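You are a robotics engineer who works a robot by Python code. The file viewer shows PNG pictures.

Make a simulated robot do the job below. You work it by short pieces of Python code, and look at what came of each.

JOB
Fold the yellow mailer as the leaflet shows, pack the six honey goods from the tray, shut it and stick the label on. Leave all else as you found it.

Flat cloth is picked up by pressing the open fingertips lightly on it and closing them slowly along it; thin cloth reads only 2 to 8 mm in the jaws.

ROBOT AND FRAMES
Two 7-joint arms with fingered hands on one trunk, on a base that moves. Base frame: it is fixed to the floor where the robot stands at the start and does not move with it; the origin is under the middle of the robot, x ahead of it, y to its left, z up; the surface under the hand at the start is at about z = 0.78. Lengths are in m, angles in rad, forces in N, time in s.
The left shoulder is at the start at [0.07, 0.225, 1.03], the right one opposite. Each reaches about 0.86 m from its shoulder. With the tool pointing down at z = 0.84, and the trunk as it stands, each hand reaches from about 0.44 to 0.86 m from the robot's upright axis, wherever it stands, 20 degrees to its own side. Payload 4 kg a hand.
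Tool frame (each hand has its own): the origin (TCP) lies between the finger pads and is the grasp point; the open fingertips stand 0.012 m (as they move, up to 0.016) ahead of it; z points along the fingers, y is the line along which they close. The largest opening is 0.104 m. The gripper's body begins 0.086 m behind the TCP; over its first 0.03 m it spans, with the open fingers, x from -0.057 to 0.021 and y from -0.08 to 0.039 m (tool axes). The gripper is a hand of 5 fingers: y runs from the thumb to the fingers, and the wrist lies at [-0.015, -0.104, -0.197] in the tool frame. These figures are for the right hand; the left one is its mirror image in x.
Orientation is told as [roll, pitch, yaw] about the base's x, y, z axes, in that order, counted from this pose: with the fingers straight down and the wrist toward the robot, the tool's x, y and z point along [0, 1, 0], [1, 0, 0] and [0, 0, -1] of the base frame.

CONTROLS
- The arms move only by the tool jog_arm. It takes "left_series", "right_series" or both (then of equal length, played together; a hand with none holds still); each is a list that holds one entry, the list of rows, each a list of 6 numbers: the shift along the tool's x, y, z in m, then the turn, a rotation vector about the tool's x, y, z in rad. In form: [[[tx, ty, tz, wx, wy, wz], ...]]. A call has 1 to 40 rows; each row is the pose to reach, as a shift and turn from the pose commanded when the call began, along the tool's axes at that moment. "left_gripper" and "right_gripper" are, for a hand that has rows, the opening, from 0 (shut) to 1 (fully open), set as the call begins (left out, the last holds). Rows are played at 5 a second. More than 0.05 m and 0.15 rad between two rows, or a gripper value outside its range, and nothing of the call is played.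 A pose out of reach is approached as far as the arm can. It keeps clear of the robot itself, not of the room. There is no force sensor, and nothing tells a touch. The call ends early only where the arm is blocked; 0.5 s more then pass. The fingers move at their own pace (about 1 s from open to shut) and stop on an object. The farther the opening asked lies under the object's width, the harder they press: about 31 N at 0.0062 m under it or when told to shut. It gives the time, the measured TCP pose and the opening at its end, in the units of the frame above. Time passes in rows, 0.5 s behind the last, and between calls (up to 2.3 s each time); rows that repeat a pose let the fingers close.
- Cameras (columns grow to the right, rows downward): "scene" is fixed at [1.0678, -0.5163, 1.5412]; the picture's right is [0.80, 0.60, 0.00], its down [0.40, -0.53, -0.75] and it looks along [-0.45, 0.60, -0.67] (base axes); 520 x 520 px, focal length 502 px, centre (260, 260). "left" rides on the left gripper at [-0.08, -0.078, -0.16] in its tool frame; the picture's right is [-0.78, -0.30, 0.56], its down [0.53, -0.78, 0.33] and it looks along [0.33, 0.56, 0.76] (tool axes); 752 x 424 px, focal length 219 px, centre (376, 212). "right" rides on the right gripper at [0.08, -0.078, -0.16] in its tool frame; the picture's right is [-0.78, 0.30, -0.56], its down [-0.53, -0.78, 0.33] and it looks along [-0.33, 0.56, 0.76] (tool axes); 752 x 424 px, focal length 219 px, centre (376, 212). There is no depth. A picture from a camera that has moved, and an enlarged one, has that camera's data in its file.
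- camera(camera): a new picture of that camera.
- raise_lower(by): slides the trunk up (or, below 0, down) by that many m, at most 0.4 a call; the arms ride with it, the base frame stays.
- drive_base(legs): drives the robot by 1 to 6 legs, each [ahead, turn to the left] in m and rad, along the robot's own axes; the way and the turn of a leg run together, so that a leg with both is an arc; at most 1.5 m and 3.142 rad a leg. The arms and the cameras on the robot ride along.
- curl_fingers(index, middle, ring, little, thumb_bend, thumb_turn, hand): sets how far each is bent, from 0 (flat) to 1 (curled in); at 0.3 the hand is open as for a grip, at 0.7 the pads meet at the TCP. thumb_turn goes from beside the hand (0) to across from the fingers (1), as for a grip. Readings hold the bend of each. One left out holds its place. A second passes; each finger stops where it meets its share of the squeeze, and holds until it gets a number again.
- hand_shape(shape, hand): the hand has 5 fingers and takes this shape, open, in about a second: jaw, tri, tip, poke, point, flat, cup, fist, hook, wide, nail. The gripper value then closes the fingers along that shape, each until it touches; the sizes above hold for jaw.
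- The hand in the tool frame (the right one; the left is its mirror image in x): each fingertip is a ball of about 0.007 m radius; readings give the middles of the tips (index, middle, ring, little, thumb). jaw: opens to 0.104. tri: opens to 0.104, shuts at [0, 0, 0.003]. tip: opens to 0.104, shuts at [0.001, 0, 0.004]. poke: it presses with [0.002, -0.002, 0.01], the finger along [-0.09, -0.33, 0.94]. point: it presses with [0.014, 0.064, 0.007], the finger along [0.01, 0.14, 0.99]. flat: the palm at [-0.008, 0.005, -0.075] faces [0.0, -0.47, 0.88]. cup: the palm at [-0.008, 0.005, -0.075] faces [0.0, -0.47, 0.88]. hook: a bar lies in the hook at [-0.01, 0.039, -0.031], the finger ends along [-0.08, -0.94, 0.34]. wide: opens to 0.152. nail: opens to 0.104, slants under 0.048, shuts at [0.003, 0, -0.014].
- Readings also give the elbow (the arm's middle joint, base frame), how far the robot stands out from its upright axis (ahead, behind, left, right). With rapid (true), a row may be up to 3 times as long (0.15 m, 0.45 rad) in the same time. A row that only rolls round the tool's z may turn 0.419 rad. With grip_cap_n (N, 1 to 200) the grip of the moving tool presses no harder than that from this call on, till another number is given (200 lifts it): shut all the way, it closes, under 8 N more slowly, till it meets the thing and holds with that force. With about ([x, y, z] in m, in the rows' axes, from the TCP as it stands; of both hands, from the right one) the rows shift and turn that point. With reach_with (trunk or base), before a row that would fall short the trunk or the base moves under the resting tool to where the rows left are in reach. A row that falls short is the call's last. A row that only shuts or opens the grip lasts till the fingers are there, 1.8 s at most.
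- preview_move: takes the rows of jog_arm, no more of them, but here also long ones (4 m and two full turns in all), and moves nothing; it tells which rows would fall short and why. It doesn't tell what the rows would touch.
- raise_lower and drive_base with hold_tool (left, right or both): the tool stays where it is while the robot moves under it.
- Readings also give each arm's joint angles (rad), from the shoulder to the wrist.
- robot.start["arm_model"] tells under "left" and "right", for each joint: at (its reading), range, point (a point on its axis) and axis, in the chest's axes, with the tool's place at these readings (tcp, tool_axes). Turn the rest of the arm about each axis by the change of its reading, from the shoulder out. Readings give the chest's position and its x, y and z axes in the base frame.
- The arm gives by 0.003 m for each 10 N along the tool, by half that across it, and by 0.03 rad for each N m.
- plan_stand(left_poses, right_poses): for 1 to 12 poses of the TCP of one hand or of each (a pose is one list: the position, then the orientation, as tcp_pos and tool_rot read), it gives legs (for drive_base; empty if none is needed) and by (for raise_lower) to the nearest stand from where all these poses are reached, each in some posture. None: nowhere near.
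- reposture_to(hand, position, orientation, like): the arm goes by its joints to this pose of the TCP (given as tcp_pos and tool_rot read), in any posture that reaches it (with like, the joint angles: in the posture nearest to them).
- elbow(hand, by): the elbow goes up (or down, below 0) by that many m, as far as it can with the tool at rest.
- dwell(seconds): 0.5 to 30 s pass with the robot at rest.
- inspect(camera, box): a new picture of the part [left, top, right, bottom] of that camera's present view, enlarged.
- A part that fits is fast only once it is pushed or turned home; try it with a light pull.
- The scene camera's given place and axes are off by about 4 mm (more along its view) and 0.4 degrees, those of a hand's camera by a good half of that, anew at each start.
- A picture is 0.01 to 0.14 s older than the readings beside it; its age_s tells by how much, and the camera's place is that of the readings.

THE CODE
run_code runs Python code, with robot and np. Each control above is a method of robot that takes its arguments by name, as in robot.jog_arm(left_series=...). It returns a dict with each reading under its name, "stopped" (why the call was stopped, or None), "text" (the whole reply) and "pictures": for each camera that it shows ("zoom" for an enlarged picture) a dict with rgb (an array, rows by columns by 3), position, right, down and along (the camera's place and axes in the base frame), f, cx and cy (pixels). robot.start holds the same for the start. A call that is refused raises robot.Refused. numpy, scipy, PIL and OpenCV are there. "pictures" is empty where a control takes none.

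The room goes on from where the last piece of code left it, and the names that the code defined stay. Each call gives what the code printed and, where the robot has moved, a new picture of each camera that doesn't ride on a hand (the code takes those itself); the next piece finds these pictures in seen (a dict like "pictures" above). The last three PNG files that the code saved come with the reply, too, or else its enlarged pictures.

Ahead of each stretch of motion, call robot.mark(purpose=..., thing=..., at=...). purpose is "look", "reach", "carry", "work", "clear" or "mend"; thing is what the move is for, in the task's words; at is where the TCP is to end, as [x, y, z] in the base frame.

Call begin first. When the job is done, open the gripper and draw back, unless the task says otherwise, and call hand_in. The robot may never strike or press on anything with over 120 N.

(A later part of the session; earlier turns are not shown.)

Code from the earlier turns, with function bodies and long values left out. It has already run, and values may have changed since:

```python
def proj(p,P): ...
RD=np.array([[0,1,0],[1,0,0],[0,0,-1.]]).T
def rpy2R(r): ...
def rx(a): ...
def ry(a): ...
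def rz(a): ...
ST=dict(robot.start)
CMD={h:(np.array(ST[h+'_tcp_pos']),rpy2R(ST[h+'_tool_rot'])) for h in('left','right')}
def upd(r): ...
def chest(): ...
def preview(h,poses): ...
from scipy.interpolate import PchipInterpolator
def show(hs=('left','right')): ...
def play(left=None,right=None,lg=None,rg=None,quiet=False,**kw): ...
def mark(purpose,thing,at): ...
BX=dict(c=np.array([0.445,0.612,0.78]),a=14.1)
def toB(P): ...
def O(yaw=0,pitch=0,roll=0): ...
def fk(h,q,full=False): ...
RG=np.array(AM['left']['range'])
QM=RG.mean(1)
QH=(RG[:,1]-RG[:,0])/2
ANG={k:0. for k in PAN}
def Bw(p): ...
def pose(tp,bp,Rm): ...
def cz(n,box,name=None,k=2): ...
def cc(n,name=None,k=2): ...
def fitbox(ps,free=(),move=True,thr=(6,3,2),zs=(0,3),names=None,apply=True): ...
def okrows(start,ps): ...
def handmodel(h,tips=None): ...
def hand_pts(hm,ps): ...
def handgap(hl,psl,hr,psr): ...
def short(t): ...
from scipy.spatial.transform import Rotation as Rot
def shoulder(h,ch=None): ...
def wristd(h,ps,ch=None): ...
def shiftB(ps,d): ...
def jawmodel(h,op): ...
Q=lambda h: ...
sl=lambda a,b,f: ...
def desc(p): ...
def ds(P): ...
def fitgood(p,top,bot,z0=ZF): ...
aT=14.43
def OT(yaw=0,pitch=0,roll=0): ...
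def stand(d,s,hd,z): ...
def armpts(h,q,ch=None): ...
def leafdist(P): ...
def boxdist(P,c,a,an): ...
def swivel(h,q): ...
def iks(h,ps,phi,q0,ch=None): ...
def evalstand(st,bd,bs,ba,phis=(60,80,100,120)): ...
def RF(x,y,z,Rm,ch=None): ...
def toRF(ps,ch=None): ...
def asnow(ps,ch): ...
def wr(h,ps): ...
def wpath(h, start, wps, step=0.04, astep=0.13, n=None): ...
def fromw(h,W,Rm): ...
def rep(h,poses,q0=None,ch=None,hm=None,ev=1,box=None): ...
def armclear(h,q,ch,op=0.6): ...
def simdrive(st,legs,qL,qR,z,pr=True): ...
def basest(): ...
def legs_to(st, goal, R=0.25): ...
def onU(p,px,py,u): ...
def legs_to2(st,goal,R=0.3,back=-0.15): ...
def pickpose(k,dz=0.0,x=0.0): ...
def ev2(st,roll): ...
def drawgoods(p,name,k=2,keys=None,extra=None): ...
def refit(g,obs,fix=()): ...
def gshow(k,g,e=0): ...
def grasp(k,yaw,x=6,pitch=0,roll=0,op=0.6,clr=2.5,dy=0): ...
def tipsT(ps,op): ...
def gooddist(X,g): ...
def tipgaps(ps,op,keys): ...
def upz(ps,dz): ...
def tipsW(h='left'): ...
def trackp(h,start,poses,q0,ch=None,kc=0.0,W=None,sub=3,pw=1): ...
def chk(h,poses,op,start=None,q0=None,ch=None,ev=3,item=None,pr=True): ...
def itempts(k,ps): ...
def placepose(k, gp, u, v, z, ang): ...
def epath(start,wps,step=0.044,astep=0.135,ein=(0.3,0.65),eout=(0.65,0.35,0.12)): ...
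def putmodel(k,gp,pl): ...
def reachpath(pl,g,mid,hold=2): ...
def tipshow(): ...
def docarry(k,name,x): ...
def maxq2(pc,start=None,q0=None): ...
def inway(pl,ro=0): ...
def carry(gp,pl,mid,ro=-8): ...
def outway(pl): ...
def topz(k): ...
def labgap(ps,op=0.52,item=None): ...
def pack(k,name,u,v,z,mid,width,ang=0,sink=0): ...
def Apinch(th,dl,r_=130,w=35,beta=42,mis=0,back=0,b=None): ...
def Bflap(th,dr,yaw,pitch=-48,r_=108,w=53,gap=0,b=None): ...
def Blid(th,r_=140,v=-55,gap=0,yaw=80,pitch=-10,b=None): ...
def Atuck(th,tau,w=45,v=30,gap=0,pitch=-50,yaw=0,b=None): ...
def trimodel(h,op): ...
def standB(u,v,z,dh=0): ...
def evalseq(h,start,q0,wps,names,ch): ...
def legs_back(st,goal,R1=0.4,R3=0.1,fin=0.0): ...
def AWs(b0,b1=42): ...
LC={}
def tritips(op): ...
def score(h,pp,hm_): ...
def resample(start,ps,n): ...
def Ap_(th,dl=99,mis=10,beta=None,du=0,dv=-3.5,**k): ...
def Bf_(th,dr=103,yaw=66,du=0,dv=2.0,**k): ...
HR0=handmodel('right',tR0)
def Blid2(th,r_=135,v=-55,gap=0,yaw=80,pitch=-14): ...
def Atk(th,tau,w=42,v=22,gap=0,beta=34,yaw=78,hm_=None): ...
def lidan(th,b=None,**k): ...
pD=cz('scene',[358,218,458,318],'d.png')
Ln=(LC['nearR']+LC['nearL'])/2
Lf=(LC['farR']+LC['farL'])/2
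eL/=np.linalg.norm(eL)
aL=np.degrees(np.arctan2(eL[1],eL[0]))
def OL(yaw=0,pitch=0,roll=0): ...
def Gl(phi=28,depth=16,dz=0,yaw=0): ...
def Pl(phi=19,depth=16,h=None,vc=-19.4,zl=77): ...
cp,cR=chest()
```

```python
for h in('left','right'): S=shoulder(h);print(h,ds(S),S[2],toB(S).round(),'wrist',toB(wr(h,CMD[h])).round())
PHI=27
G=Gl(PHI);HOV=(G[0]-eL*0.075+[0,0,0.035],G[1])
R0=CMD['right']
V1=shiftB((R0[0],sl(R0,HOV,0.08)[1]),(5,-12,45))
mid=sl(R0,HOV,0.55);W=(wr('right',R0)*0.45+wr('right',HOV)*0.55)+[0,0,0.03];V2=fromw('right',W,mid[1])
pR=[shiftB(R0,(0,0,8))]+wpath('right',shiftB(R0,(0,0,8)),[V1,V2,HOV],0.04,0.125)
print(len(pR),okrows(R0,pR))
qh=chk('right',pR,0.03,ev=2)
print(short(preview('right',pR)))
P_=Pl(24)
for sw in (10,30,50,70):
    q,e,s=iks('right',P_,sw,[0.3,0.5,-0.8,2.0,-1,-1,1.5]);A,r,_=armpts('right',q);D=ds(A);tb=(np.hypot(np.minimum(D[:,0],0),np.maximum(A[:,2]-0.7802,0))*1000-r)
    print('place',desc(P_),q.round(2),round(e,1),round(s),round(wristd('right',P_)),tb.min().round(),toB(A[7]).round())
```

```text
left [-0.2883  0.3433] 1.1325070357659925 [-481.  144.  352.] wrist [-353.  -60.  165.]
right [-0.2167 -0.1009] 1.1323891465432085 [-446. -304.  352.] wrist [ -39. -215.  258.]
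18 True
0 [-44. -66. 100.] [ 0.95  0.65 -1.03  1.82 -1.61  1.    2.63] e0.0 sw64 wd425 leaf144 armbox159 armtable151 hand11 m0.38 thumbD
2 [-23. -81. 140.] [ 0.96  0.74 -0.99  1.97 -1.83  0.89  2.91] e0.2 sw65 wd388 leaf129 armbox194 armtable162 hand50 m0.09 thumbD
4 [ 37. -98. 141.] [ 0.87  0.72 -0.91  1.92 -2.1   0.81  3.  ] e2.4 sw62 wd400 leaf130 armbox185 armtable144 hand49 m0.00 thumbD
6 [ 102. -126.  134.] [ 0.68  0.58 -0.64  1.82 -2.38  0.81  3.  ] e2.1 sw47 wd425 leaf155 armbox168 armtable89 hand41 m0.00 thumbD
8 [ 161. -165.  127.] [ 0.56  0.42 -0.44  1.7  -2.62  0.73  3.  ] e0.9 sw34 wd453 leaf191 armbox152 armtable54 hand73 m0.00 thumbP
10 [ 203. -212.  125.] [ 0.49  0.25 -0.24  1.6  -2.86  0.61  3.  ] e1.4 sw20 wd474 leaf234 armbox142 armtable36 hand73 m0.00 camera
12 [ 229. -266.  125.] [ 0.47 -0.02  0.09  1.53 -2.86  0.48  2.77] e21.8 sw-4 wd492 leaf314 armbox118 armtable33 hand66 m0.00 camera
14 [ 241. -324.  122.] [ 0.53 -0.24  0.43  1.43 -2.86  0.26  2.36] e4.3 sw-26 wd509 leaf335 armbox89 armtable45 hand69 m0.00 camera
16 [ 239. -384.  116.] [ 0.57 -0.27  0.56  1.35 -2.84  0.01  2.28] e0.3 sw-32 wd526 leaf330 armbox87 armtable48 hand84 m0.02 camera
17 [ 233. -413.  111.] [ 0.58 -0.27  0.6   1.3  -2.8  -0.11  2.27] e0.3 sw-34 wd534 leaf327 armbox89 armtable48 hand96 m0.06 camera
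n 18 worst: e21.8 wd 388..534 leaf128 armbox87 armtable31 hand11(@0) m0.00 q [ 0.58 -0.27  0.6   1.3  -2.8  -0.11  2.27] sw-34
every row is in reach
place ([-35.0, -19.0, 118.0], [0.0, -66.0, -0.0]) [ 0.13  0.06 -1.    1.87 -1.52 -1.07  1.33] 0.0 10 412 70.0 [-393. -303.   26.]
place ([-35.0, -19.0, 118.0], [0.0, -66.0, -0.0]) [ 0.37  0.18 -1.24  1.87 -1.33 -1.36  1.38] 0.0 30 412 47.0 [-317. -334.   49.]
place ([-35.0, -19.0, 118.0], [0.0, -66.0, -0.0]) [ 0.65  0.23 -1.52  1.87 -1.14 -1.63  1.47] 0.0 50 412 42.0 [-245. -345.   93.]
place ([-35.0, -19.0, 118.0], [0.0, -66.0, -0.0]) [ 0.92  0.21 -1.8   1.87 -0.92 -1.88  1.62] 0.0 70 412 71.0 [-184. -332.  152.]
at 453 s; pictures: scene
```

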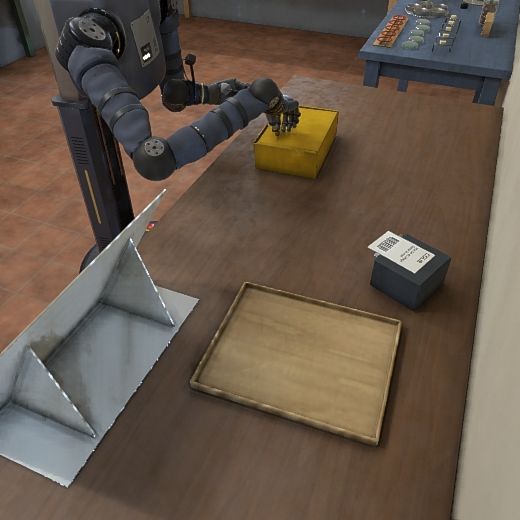

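```python
def fkw(h,q,ch=None):
    cp,cR=ch or chest();p,r=fk(h,q);return (cp+cR@p,cR@r)
def jpath(h,start,qs,end,n,ease=True):
    qs=np.array(qs,float);d=np.r_[0,np.cumsum([max(np.linalg.norm(fkw(h,a)[0]-fkw(h,b)[0])/0.04,Rot.from_matrix(fkw(h,a)[1].T@fkw(h,b)[1]).magnitude()/0.125) for a,b in zip(qs,qs[1:])])];d/=d[-1]
    w=np.ones(n)
    if ease: w[:2]=(0.35,0.7);w[-3:]=(0.75,0.5,0.2)
    t=np.cumsum(w)/w.sum();QQ=PchipInterpolator(d,qs)(t) if len(qs)>2 else qs[0]+t[:,None]*(qs[1]-qs[0])
    f0,f1=fkw(h,qs[0]),fkw(h,qs[-1]);e0=start[0]-f0[0];e1=end[0]-f1[0]
    r0=Rot.from_matrix(start[1]@f0[1].T).as_rotvec();r1=Rot.from_matrix(end[1]@f1[1].T).as_rotvec();out=[]
    for x,q in zip(t,QQ):
        f=fkw(h,q);out.append((f[0]+e0*(1-x)+e1*x,Rot.from_rotvec(r0*(1-x)+r1*x).as_matrix()@f[1]))
    return out
q0=Q('right')
V1=shiftB((R0[0],sl(R0,HOV,0.04)[1]),(8,-10,42))
qV1,e,s=iks('right',V1,62,q0);print(qV1.round(2),e)
for sw in (35,50):
    qH,e,s=iks('right',HOV,sw,[0.7,0.45,-0.7,1.3,-1.3,-0.7,1.8]);print(qH.round(2),e,s)
    pR=jpath('right',R0,[q0,qV1,qH],HOV,20)
    print(okrows(R0,pR));qh=chk('right',pR,0.03,ev=2);print(short(preview('right',pR)))
```

```text
[ 0.95  0.68 -0.95  1.89 -1.67  1.02  2.73] 3.6900446455938906e-08
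[ 0.52  0.4  -0.41  1.3  -1.18 -0.81  1.61] 6.741170690873309e-06 35.00004696773373
False
0 [-42. -70. 107.] [ 0.96  0.67 -1.02  1.84 -1.62  0.99  2.66] e0.0 sw64 wd420 leaf141 armbox167 armtable153 hand18 m0.34 thumbD
2 [-25. -77. 153.] [ 1.    0.71 -0.97  1.88 -1.63  0.97  2.73] e0.1 sw64 wd409 leaf135 armbox207 armtable169 hand63 m0.27 thumbD
4 [ -1. -79. 197.] [ 1.02  0.73 -0.9   1.88 -1.61  0.89  2.73] e0.1 sw62 wd410 leaf132 armbox235 armtable175 hand105 m0.28 thumbD
6 [ 25. -81. 243.] [ 1.01  0.74 -0.83  1.87 -1.59  0.78  2.7 ] e0.1 sw60 wd413 leaf130 armbox257 armtable176 hand150 m0.30 thumbD
8 [ 56. -87. 290.] [ 0.97  0.73 -0.75  1.84 -1.56  0.63  2.65] e0.2 sw57 wd420 leaf130 armbox269 armtable169 hand196 m0.36 thumbD
10 [  95. -106.  333.] [ 0.91  0.7  -0.65  1.79 -1.52  0.43  2.54] e0.3 sw53 wd432 leaf132 armbox269 armtable153 hand233 m0.46 thumbP
12 [ 145. -146.  360.] [ 0.81  0.63 -0.54  1.71 -1.47  0.21  2.38] e0.6 sw46 wd450 leaf142 armbox255 armtable126 hand229 m0.62 camera
14 [ 206. -220.  343.] [ 0.76  0.63 -0.57  1.6  -1.44 -0.18  2.28] e0.9 sw48 wd475 leaf143 armbox224 armtable114 hand197 m0.72 camera
16 [ 250. -328.  246.] [ 0.65  0.54 -0.53  1.44 -1.25 -0.56  1.93] e1.4 sw44 wd507 leaf161 armbox177 armtable81 hand138 m0.94 camera
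18 [ 239. -402.  132.] [ 0.56  0.46 -0.49  1.32 -1.16 -0.81  1.68] e0.5 sw40 wd530 leaf181 armbox150 armtable58 hand99 m0.86 camera
19 [ 233. -413.  111.] [ 0.54  0.45 -0.48  1.3  -1.14 -0.85  1.63] e0.1 sw39 wd534 leaf184 armbox147 armtable54 hand96 m0.85 camera
n 20 worst: e1.4 wd 409..534 leaf130 armbox147 armtable54 hand18(@0) m0.27 q [ 0.54  0.45 -0.48  1.3  -1.14 -0.85  1.63] sw39
every row is in reach
[ 0.61  0.54 -0.66  1.3  -1.04 -0.96  1.7 ] 8.739653068544644e-10 49.99999999971401
False
0 [-42. -70. 107.] [ 0.96  0.67 -1.02  1.84 -1.62  0.99  2.66] e0.0 sw64 wd420 leaf141 armbox167 armtable154 hand18 m0.34 thumbD
2 [-29. -76. 146.] [ 1.    0.7  -0.98  1.88 -1.63  0.97  2.73] e0.0 sw64 wd409 leaf135 armbox202 armtable167 hand57 m0.27 thumbD
4 [-11. -74. 176.] [ 1.    0.71 -0.93  1.88 -1.62  0.91  2.72] e0.0 sw63 wd410 leaf134 armbox219 armtable170 hand85 m0.28 thumbD
6 [ 10. -68. 209.] [ 0.99  0.71 -0.88  1.87 -1.6   0.8   2.7 ] e0.1 sw61 wd413 leaf133 armbox230 armtable167 hand117 m0.30 thumbD
8 [ 37. -64. 244.] [ 0.95  0.7  -0.81  1.84 -1.58  0.66  2.65] e0.2 sw58 wd420 leaf135 armbox233 armtable158 hand151 m0.35 thumbD
10 [ 75. -70. 280.] [ 0.88  0.66 -0.73  1.79 -1.54  0.47  2.56] e0.3 sw54 wd432 leaf139 armbox227 armtable141 hand185 m0.44 thumbP
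12 [ 129. -101.  306.] [ 0.79  0.6  -0.63  1.71 -1.52  0.23  2.44] e0.5 sw49 wd450 leaf149 armbox211 armtable116 hand190 m0.56 camera
14 [ 197. -173.  298.] [ 0.63  0.4  -0.36  1.6  -1.91  0.09  2.55] e2.8 sw31 wd475 leaf194 armbox184 armtable63 hand161 m0.45 camera
16 [ 248. -299.  221.] [ 0.52 -0.01  0.14  1.44 -2.31  0.04  2.34] e3.3 sw-5 wd507 leaf305 armbox126 armtable33 hand114 m0.39 camera
18 [ 239. -397.  129.] [ 0.55 -0.22  0.49  1.32 -2.49 -0.1   2.07] e1.1 sw-27 wd530 leaf326 armbox97 armtable42 hand94 m0.18 camera
19 [ 233. -413.  111.] [ 0.56 -0.24  0.55  1.3  -2.49 -0.13  2.  ] e0.2 sw-31 wd534 leaf326 armbox94 armtable43 hand96 m0.16 camera
n 20 worst: e3.3 wd 409..534 leaf133 armbox94 armtable33 hand18(@0) m0.16 q [ 0.56 -0.24  0.55  1.3  -2.49 -0.13  2.  ] sw-31
every row is in reach
at 453 s; pictures: scene
```

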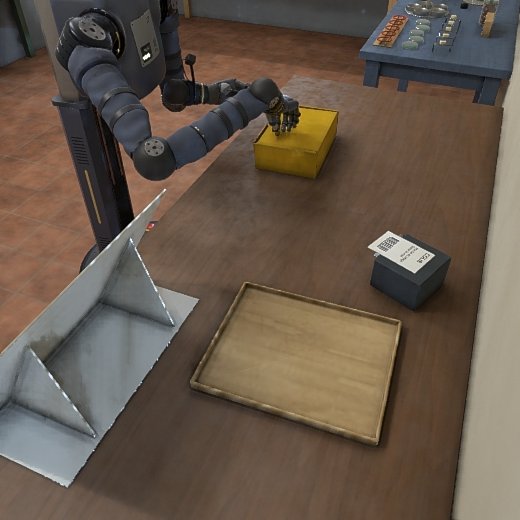

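```python
from scipy.optimize import minimize
qH,e,s=iks('right',HOV,45,[0.7,0.45,-0.7,1.3,-1.3,-0.7,1.8])
hmR=jawmodel('right',0.03)
def spl(x,n=16):
    qa,qm,qb=x[:7],np.r_[x[7:12],0,x[12]],x[13:20]
    from scipy.interpolate import CubicSpline
    return CubicSpline([0,0.22,0.5,0.75,1],[qV1,qa,qm,qb,qH],bc_type='natural')(np.linspace(0,1,n+1))
def cost(x):
    QQ=spl(x);F=[fkw('right',q) for q in QQ];c=0
    dP=np.array([np.linalg.norm(a[0]-b[0]) for a,b in zip(F,F[1:])]);dR=np.array([np.arccos(np.clip((np.trace(a[1].T@b[1])-1)/2,-1,1)) for a,b in zip(F,F[1:])])
    c+=16*((dP**2).sum()+0.05*(dR**2).sum()+0.02*(np.diff(QQ,axis=0)**2).sum())
    for q,f in zip(QQ[1:-1],F[1:-1]):
        X=hand_pts(hmR,f);dd=np.linalg.norm(np.maximum(np.abs(X-[0,0,0])-[92,135,81],0),axis=1)-hmR[2]
        c+=max(0,35-dd.min())**2*1e-4+max(0,45-(X[:,2]-hmR[2]).min())**2*1e-4+max(0,0.25-(QH-np.abs(q-QM)).min())**2*3
    return c
li=lambda t:qV1*(1-t)+qH*t
x0=np.r_[li(.22),li(.5)[:5],li(.5)[6],li(.75)]
res=minimize(cost,x0,method='L-BFGS-B',options=dict(maxiter=40));print(res.fun,cost(x0))
QQ=spl(res.x)
pR=jpath('right',R0,np.r_[[q0],QQ],HOV,24)
print(okrows(R0,pR));qh=chk('right',pR,0.03,ev=2);print(short(preview('right',pR)));print([desc(p)[1] for p in pR[::3]])
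```

```text
0.5555941952343432 0.7929028318546405
True
0 [-44. -66. 108.] [ 0.96  0.66 -1.02  1.84 -1.63  1.    2.67] e0.0 sw64 wd419 leaf142 armbox167 armtable153 hand19 m0.34 thumbD
2 [-20. -89. 132.] [ 0.95  0.74 -0.96  1.87 -1.63  0.92  2.68] e0.2 sw64 wd412 leaf129 armbox192 armtable160 hand42 m0.32 thumbD
4 [  25. -130.  127.] [ 0.83  0.83 -0.88  1.84 -1.59  0.72  2.56] e0.3 sw66 wd421 leaf120 armbox200 armtable152 hand33 m0.44 thumbD
6 [  65. -170.  123.] [ 0.71  0.89 -0.81  1.79 -1.55  0.52  2.44] e0.3 sw67 wd431 leaf122 armbox210 armtable145 hand43 m0.56 indexD
8 [  99. -206.  117.] [ 0.6   0.9  -0.74  1.74 -1.51  0.32  2.34] e0.3 sw67 wd444 leaf126 armbox215 armtable136 hand65 m0.67 indexD
10 [ 129. -239.  110.] [ 0.52  0.88 -0.69  1.68 -1.51  0.11  2.29] e0.2 sw66 wd456 leaf126 armbox215 armtable118 hand101 m0.72 indexD
12 [ 155. -271.  105.] [ 0.35  0.69 -0.42  1.63 -1.89  0.1   2.47] e1.2 sw51 wd468 leaf146 armbox209 armtable73 hand122 m0.53 camera
14 [ 178. -301.  102.] [ 0.27  0.44 -0.15  1.57 -2.09  0.12  2.42] e0.7 sw31 wd481 leaf189 armbox198 armtable35 hand112 m0.59 camera
16 [ 198. -333.  102.] [ 0.29  0.21  0.05  1.51 -2.23  0.11  2.32] e0.6 sw12 wd494 leaf236 armbox185 armtable17 hand103 m0.61 camera
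18 [ 216. -365.  106.] [ 0.36  0.01  0.23  1.44 -2.34  0.05  2.2 ] e0.5 sw-5 wd508 leaf275 armbox157 armtable15 hand98 m0.41 camera
20 [ 228. -395.  111.] [ 0.47 -0.14  0.41  1.36 -2.4  -0.05  2.05] e0.5 sw-20 wd523 leaf307 armbox118 armtable28 hand96 m0.26 camera
22 [ 233. -411.  111.] [ 0.55 -0.22  0.52  1.31 -2.4  -0.13  1.94] e0.1 sw-28 wd533 leaf324 armbox98 armtable39 hand96 m0.18 camera
23 [ 233. -413.  111.] [ 0.56 -0.23  0.53  1.3  -2.38 -0.14  1.91] e0.0 sw-29 wd534 leaf326 armbox96 armtable41 hand96 m0.17 camera
n 24 worst: e8.2 wd 410..534 leaf120 armbox96 armtable14 hand19(@0) m0.17 q [ 0.56 -0.23  0.53  1.3  -2.38 -0.14  1.91] sw-29
every row is in reach
[[85.0, -14.0, -0.0], [77.0, -23.0, -5.0], [67.0, -34.0, -11.0], [56.0, -44.0, -16.0], [42.0, -53.0, -18.0], [24.0, -60.0, -16.0], [1.0, -64.0, -10.0], [-22.0, -64.0, -2.0]]
at 453 s; pictures: scene
```

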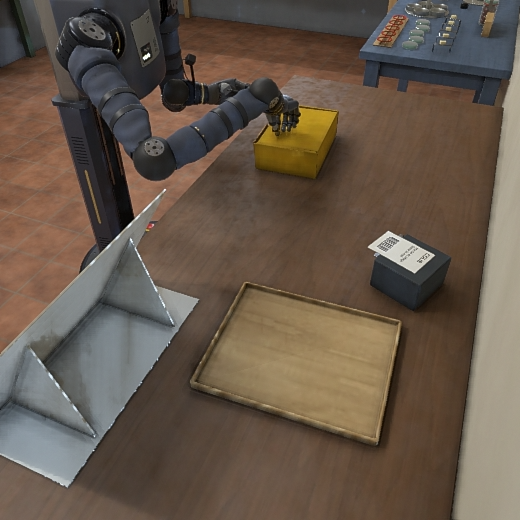

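```python
def plan_half(zup):
    p=[upz(a,zup*min(1,i/8)) for i,a in enumerate(pR[:11])]
    return p
p1=plan_half(0.015)
p1=p1[:9]+[sl(p1[8],p1[10],0.42),sl(p1[8],p1[10],0.7),sl(p1[8],p1[10],0.8)]
qm=chk('right',p1,0.03,ev=3);print(short(preview('right',p1)),okrows(R0,p1))
for t in np.linspace(0,1,6):
    q=qm*(1-t)+qH*t;f=fkw('right',q);c=armclear('right',q,None,0.03);print(desc(f),np.round(c[:3]))
L0=CMD['left'];RL=O(88,0,-74)
LREST=fromw('left',Bw((-285,180,170)),RL)
pL=resample(L0,wpath('left',L0,[fromw('left',Bw((-310,60,165)),O(86,0,-76)),LREST],0.02,0.05),24)
w=np.r_[0.35,0.7,np.ones(7),0.8,0.5,0.2];t=np.cumsum(w)/w.sum()*24
F=[L0]+pL;pL=[sl(F[min(int(x),23)],F[min(int(x),23)+1],float(x-min(int(x),23))) for x in t]
print(desc(LREST),okrows(L0,pL));chk('left',pL,1.0,ev=2);print(short(preview('left',pL)))
HT1=handmodel('left',tritips(1.0))
print([handgap(HT1,a,HR0,b)[0] for a,b in zip(pL,p1)],handgap(HT1,LREST,HR0,Pl(24)))
```

```text
0 [-44. -66. 108.] [ 0.96  0.66 -1.02  1.84 -1.63  1.    2.67] e0.0 sw64 wd419 leaf142 armbox167 armtable153 hand19 m0.34 thumbD
3 [   4. -109.  135.] [ 0.9   0.79 -0.92  1.86 -1.61  0.83  2.63] e0.3 sw65 wd415 leaf123 armbox199 armtable158 hand44 m0.37 thumbD
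6 [  65. -170.  135.] [ 0.73  0.89 -0.8   1.81 -1.56  0.53  2.47] e0.2 sw66 wd428 leaf121 armbox217 armtable149 hand53 m0.53 indexD
9 [ 112. -220.  129.] [ 0.6   0.92 -0.73  1.74 -1.59  0.24  2.43] e0.1 sw67 wd443 leaf125 armbox221 armtable140 hand86 m0.57 indexD
11 [ 123. -232.  127.] [ 0.57  0.91 -0.72  1.72 -1.65  0.16  2.47] e0.0 sw67 wd448 leaf125 armbox221 armtable134 hand99 m0.53 indexD
n 12 worst: e0.3 wd 410..448 leaf120 armbox167 armtable134 hand19(@0) m0.28 q [ 0.57  0.91 -0.72  1.72 -1.65  0.16  2.47] sw67
every row is in reach True
([123.0, -232.0, 127.0], [53.0, -46.0, -17.0]) [125. 101. 111.]
([166.0, -247.0, 158.0], [47.0, -58.0, -20.0]) [127. 129. 118.]
([202.0, -278.0, 176.0], [35.0, -66.0, -20.0]) [131. 118. 102.]
([227.0, -322.0, 175.0], [14.0, -70.0, -12.0]) [141. 108.  87.]
([239.0, -370.0, 153.0], [-11.0, -69.0, -2.0]) [155. 101.  74.]
([233.0, -413.0, 111.0], [-28.0, -63.0, -0.0]) [173.  98.  62.]
([-88.0, 277.0, 130.0], [88.0, -0.0, -74.0]) True
0 [-144.   32.  138.] [-0.04  0.19 -1.09  2.29 -1.38 -1.69  2.49] e0.0 sw4 wd301 leaf578 armbox229 armtable173 hand54 m0.22 ringD
2 [-130.   77.  135.] [-0.05  0.29 -0.98  2.35 -1.27 -1.65  2.5 ] e0.2 sw10 wd284 leaf615 armbox215 armtable165 hand43 m0.16 ringD
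4 [-115.  129.  133.] [-0.06  0.42 -0.83  2.4  -1.11 -1.59  2.53] e0.2 sw19 wd270 leaf660 armbox199 armtable158 hand52 m0.11 thumbD
6 [-101.  182.  131.] [-0.08  0.54 -0.66  2.42 -0.94 -1.53  2.57] e0.2 sw30 wd265 leaf706 armbox184 armtable152 hand45 m0.10 thumbD
8 [-92. 236. 130.] [-0.13  0.68 -0.49  2.42 -0.78 -1.46  2.63] e0.2 sw42 wd265 leaf756 armbox176 armtable150 hand56 m0.10 thumbD
10 [-89. 272. 130.] [-0.18  0.76 -0.37  2.4  -0.67 -1.4   2.67] e0.1 sw50 wd269 leaf789 armbox176 armtable151 hand83 m0.11 thumbD
11 [-88. 277. 130.] [-0.2   0.76 -0.35  2.4  -0.66 -1.39  2.67] e0.0 sw51 wd270 leaf794 armbox177 armtable151 hand88 m0.11 thumbD
n 12 worst: e0.2 wd 264..301 leaf578 armbox175 armtable150 hand43(@2) m0.09 q [-0.2   0.76 -0.35  2.4  -0.66 -1.39  2.67] sw51
every row is in reach
[83, 95, 130, 174, 220, 266, 311, 357, 398, 420, 434, 439] (74, 'wrist', 'camera')
at 453 s; pictures: scene
```

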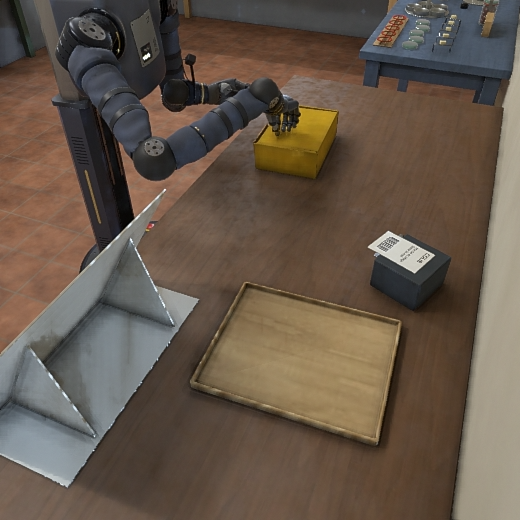

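```python
mark('reach','label',HOV[0])
r=play(left=pL,right=p1,lg=1.0)
```

```text
left tcp [0.1778 0.8582 0.9085] rpy [-74.2  -0.6 107. ] err mm [ 0.5  0.9 -1.8] deg [ 0.7 -0.  -0. ] gap 0.1017 q [-0.19  0.78 -0.36  2.39 -0.67 -1.39  2.69]
right tcp [0.5438 0.4455 0.9076] rpy [-17.2 -46.3  72.7] err mm [0.6 1.  0.7] deg [-0.1 -0.4 -0.1] gap 0.0018 q [ 0.55  0.89 -0.68  1.73 -1.7   0.18  2.5 ]
at 456 s; pictures: scene
```

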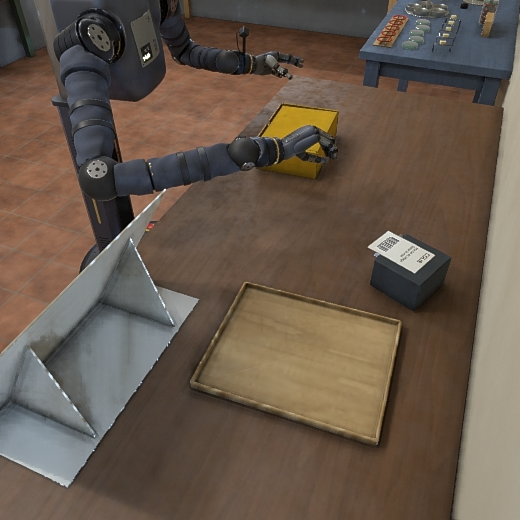

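```python
ps=cz('scene',[245,90,345,190],'s.png'); pl=cc('left','l.png'); pr=cc('right','r.png')
fitbox([ps,pr],free=('lid','back','front'),apply=False,thr=(6,3,2))
```

```text
fit dxy,da [-0.08 -1.7  -0.05] {'lid': 91.1, 'back': 89.3, 'front': 84.0} n [463, 103] of [612, 121] med 0.28
at 456 s; pictures: s.png, l.png, r.png
```

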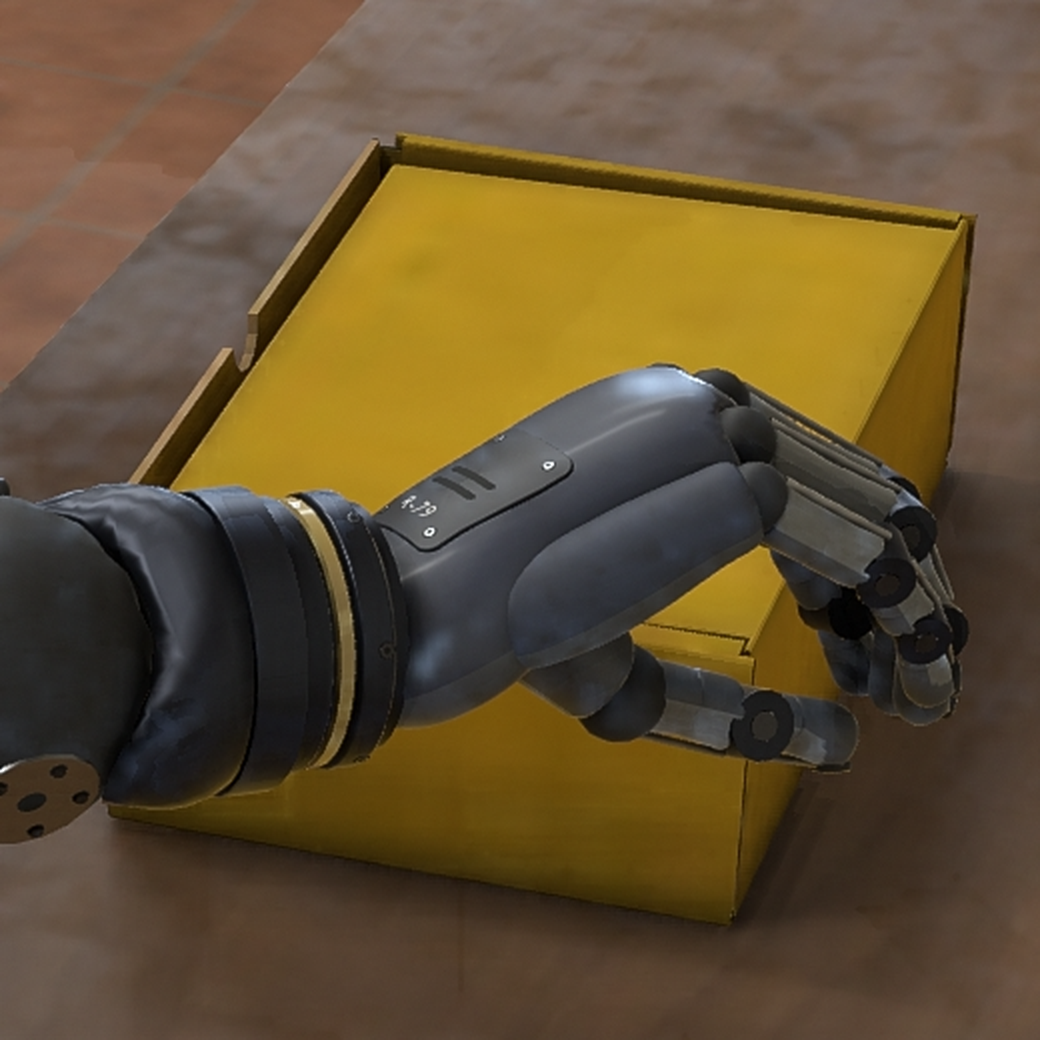

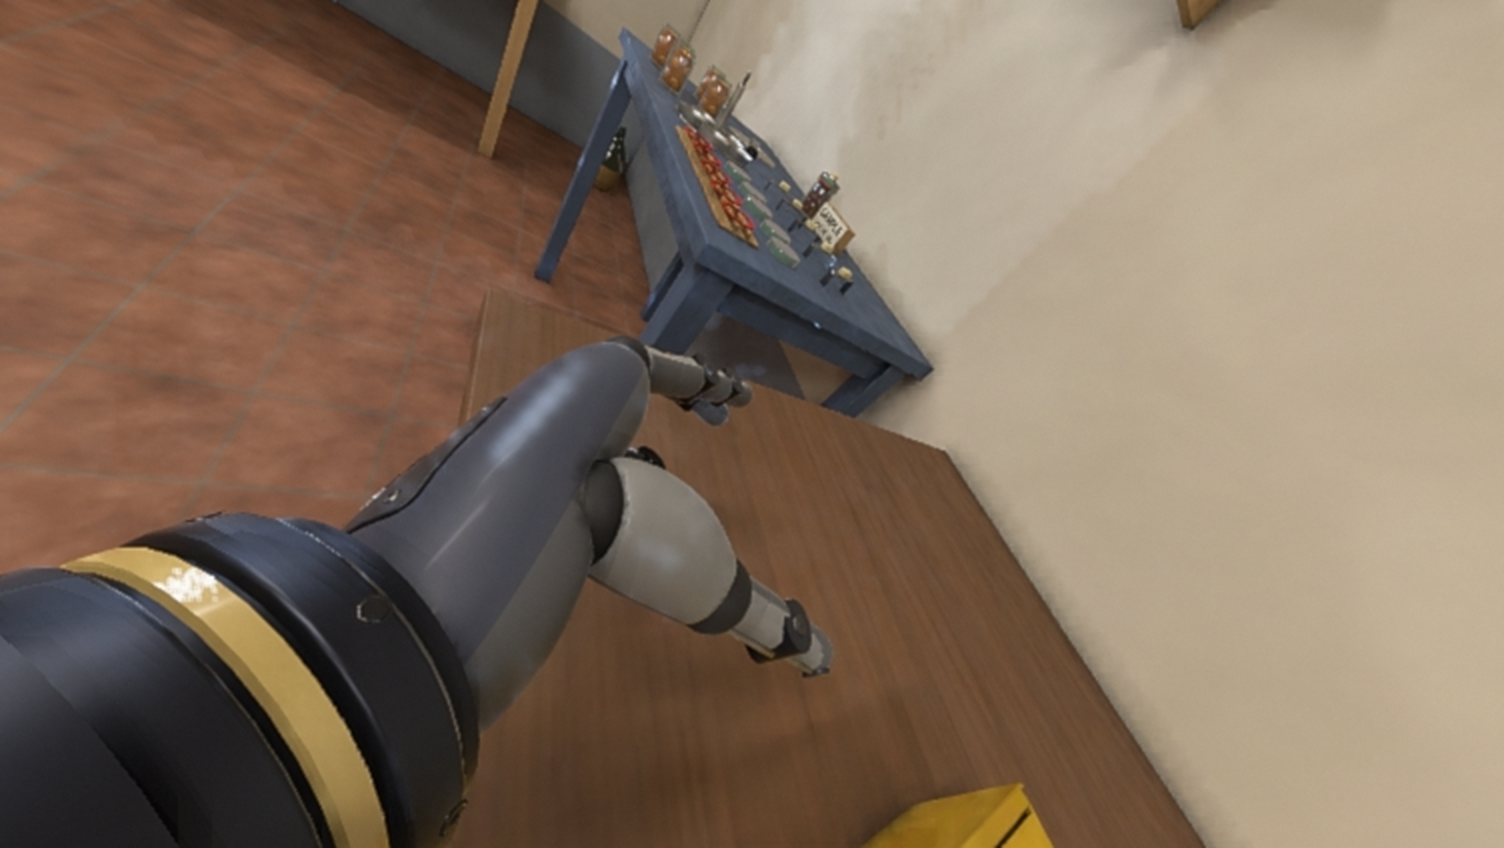

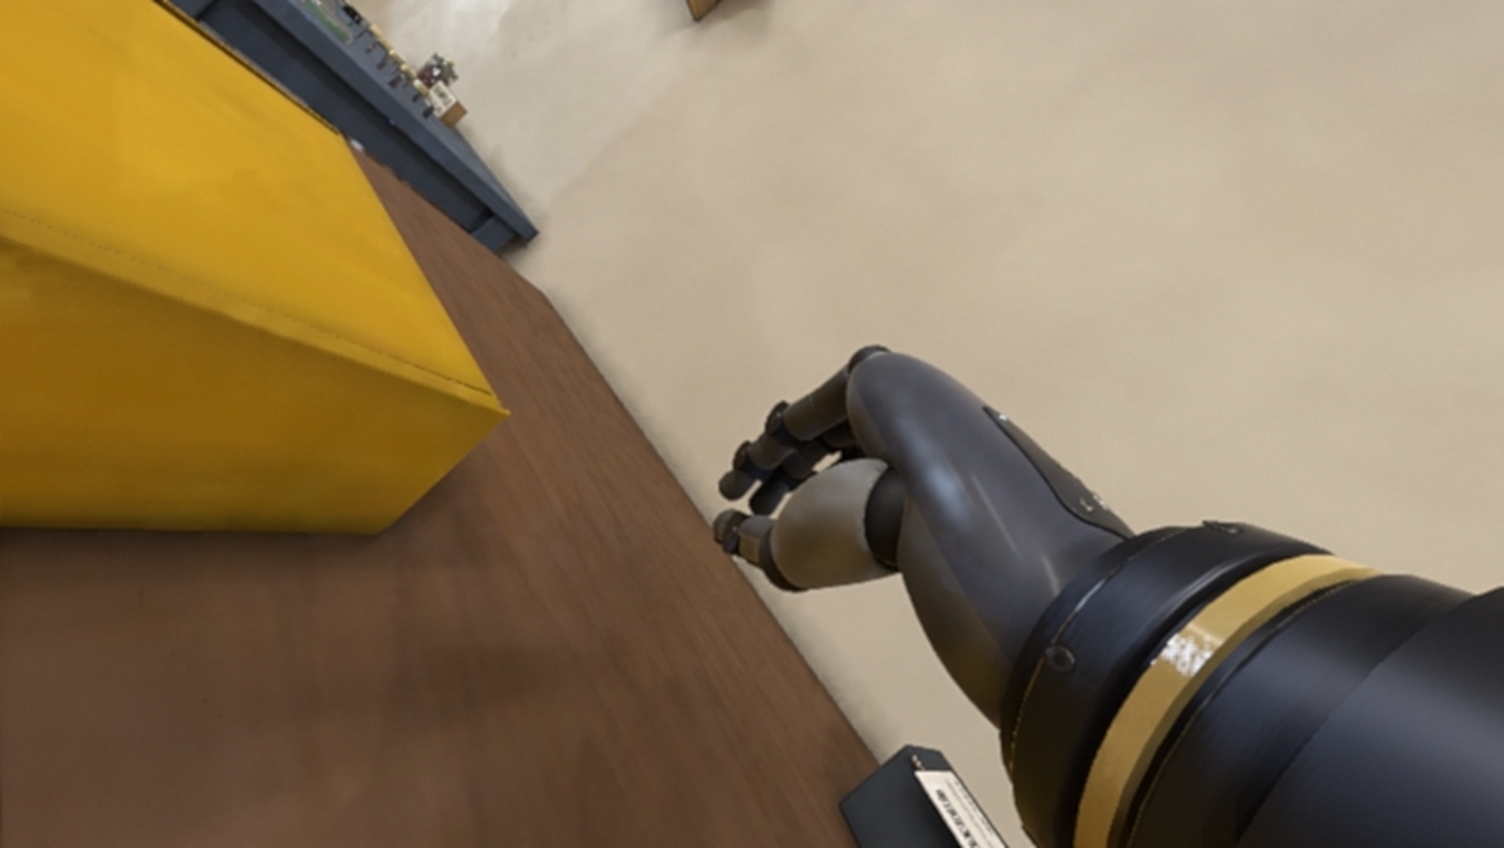

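```python
zA=cz('right',[400,350,530,424],'zA.png')
rp=Rot.from_matrix(HOV[1]@RD.T).as_euler('xyz');print(np.abs(rpy2R(rp)-HOV[1]).max(),qH.round(2))
assert np.abs(rpy2R(rp)-HOV[1]).max()<1e-6
mark('reach','label',HOV[0])
r=upd(robot.reposture_to(hand='right',position=[float(x) for x in HOV[0]],orientation=[float(x) for x in rp],like=[float(x) for x in qH]))
print(r['stopped'],r['text'][:300]);CMD['right']=HOV;show()
print(chest()[0])
```

```text
3.3306690738754696e-16 [ 0.57  0.49 -0.57  1.3  -1.09 -0.91  1.67]
None t: 458.5
left_tcp_pos: [0.1778, 0.8584, 0.9084]
left_tool_rot: [-1.296, -0.011, 1.868]
left_finger_gap: 0.1017
left_shape: tri
left_bend: [0.31, 0.3, 0.95, 0.96, 0.33, 0.98]
left_fingertips: [[-0.0081, 0.0594, 0.0025], [0.0087, 0.0589, 0.0042], [0.0252, -0.0065, -0.0555], [0.0354, -0.0079, -0.0621],
left tcp [0.1778 0.8584 0.9084] rpy [-74.3  -0.6 107. ] err mm [ 0.5  1.1 -1.9] deg [ 0.7 -0.1 -0. ] gap 0.1017 q [-0.19  0.78 -0.36  2.39 -0.67 -1.39  2.69]
right tcp [0.7074 0.3093 0.8925] rpy [  0.3 -63.1  -8.9] err mm [ 1.2 -0.1  1.2] deg [ 0.1 -0.2  0.1] gap 0.0018 q [ 0.6   0.52 -0.63  1.3  -1.05 -0.94  1.69]
[-0.1251  0.3707  1.1329]
at 459 s; pictures: scene, zA.png
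```

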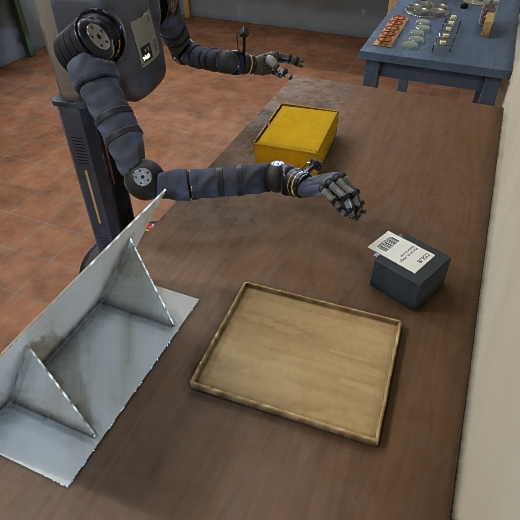

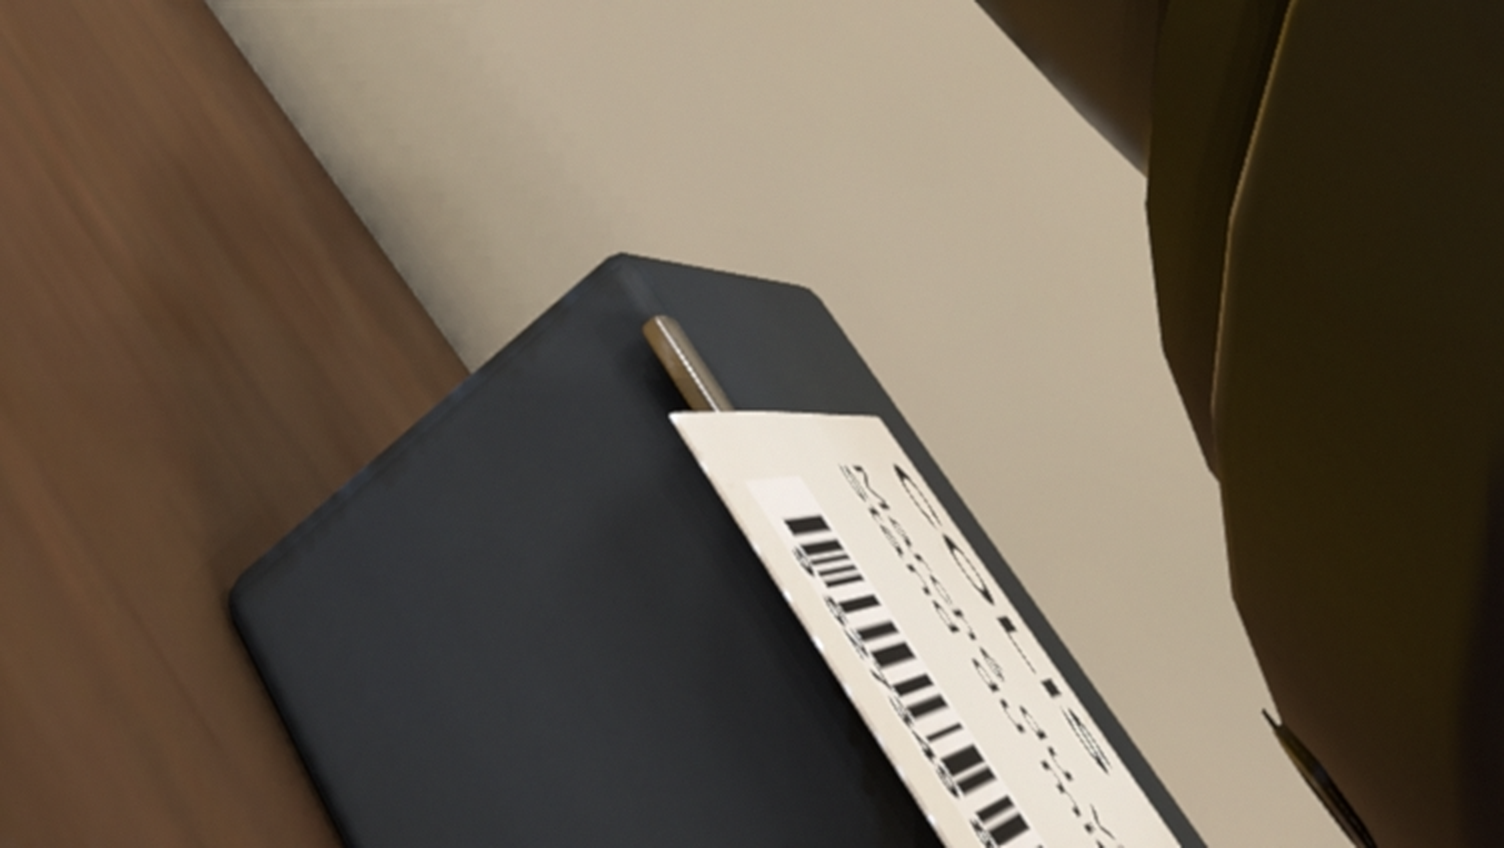

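```python
r=upd(robot.hand_shape(shape='tri',hand='right'));print(r['stopped'],np.array(ST['right_fingertips'])*1000);show(('right',))
```

```text
None [[  9.2  58.3   3.7]
 [ -9.   56.5   4.7]
 [-25.5  -8.  -51.8]
 [-35.6  -9.4 -57.7]
 [ -0.1 -59.    2.5]]
right tcp [0.7074 0.3092 0.8927] rpy [  0.3 -63.1  -8.9] err mm [ 1.2 -0.2  1.4] deg [ 0.1 -0.2  0.1] gap 0.1025 q [ 0.6   0.52 -0.63  1.3  -1.05 -0.94  1.69]
at 459 s; pictures: scene
```

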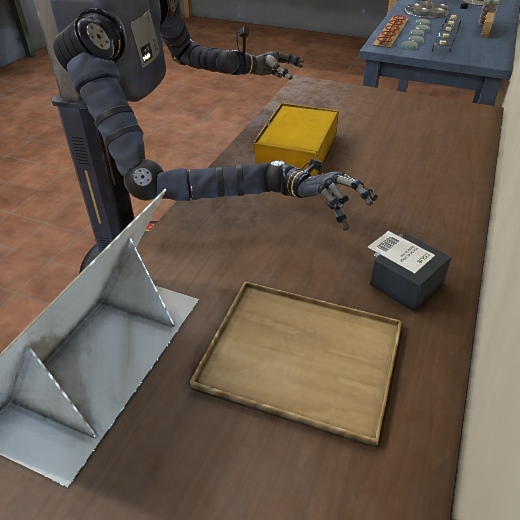

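```python
pr=cc('right','r.png');zB=cz('right',[270,205,430,325],'zB.png');pD2=cz('scene',[325,170,455,300],'d.png')
for k,P in LC.items(): print(k,(proj(zB,P)*2).round(),(proj(zA,P)*2).round(),(proj(pD2,P)*2).round())
print([(proj(pD2,P)*2).round() for P in tipsW('right')],[(proj(zB,P)*2).round() for P in tipsW('right')])
```

```text
nearR [841. 579.] [1237. 1354.] [339. 616.]
farR [697. 394.] [1352. 1138.] [716. 826.]
farL [408. 232.] [888. 464.] [881. 683.]
barR front [850. 559.] [1364. 1461.] [388. 682.]
body nearR top [868. 566.] [1444. 1569.] [399. 720.]
nearL [431. 361.] [674. 463.] [508. 488.]
[array([400., 212.]), array([357., 248.]), array([ 60., 250.]), array([ 19., 252.]), array([165., 456.])] [array([968., -28.]), array([1055.,   52.]), array([1355.,  451.]), array([1468.,  502.]), array([715., 861.])]
at 459 s; pictures: r.png, zB.png, d.png
```

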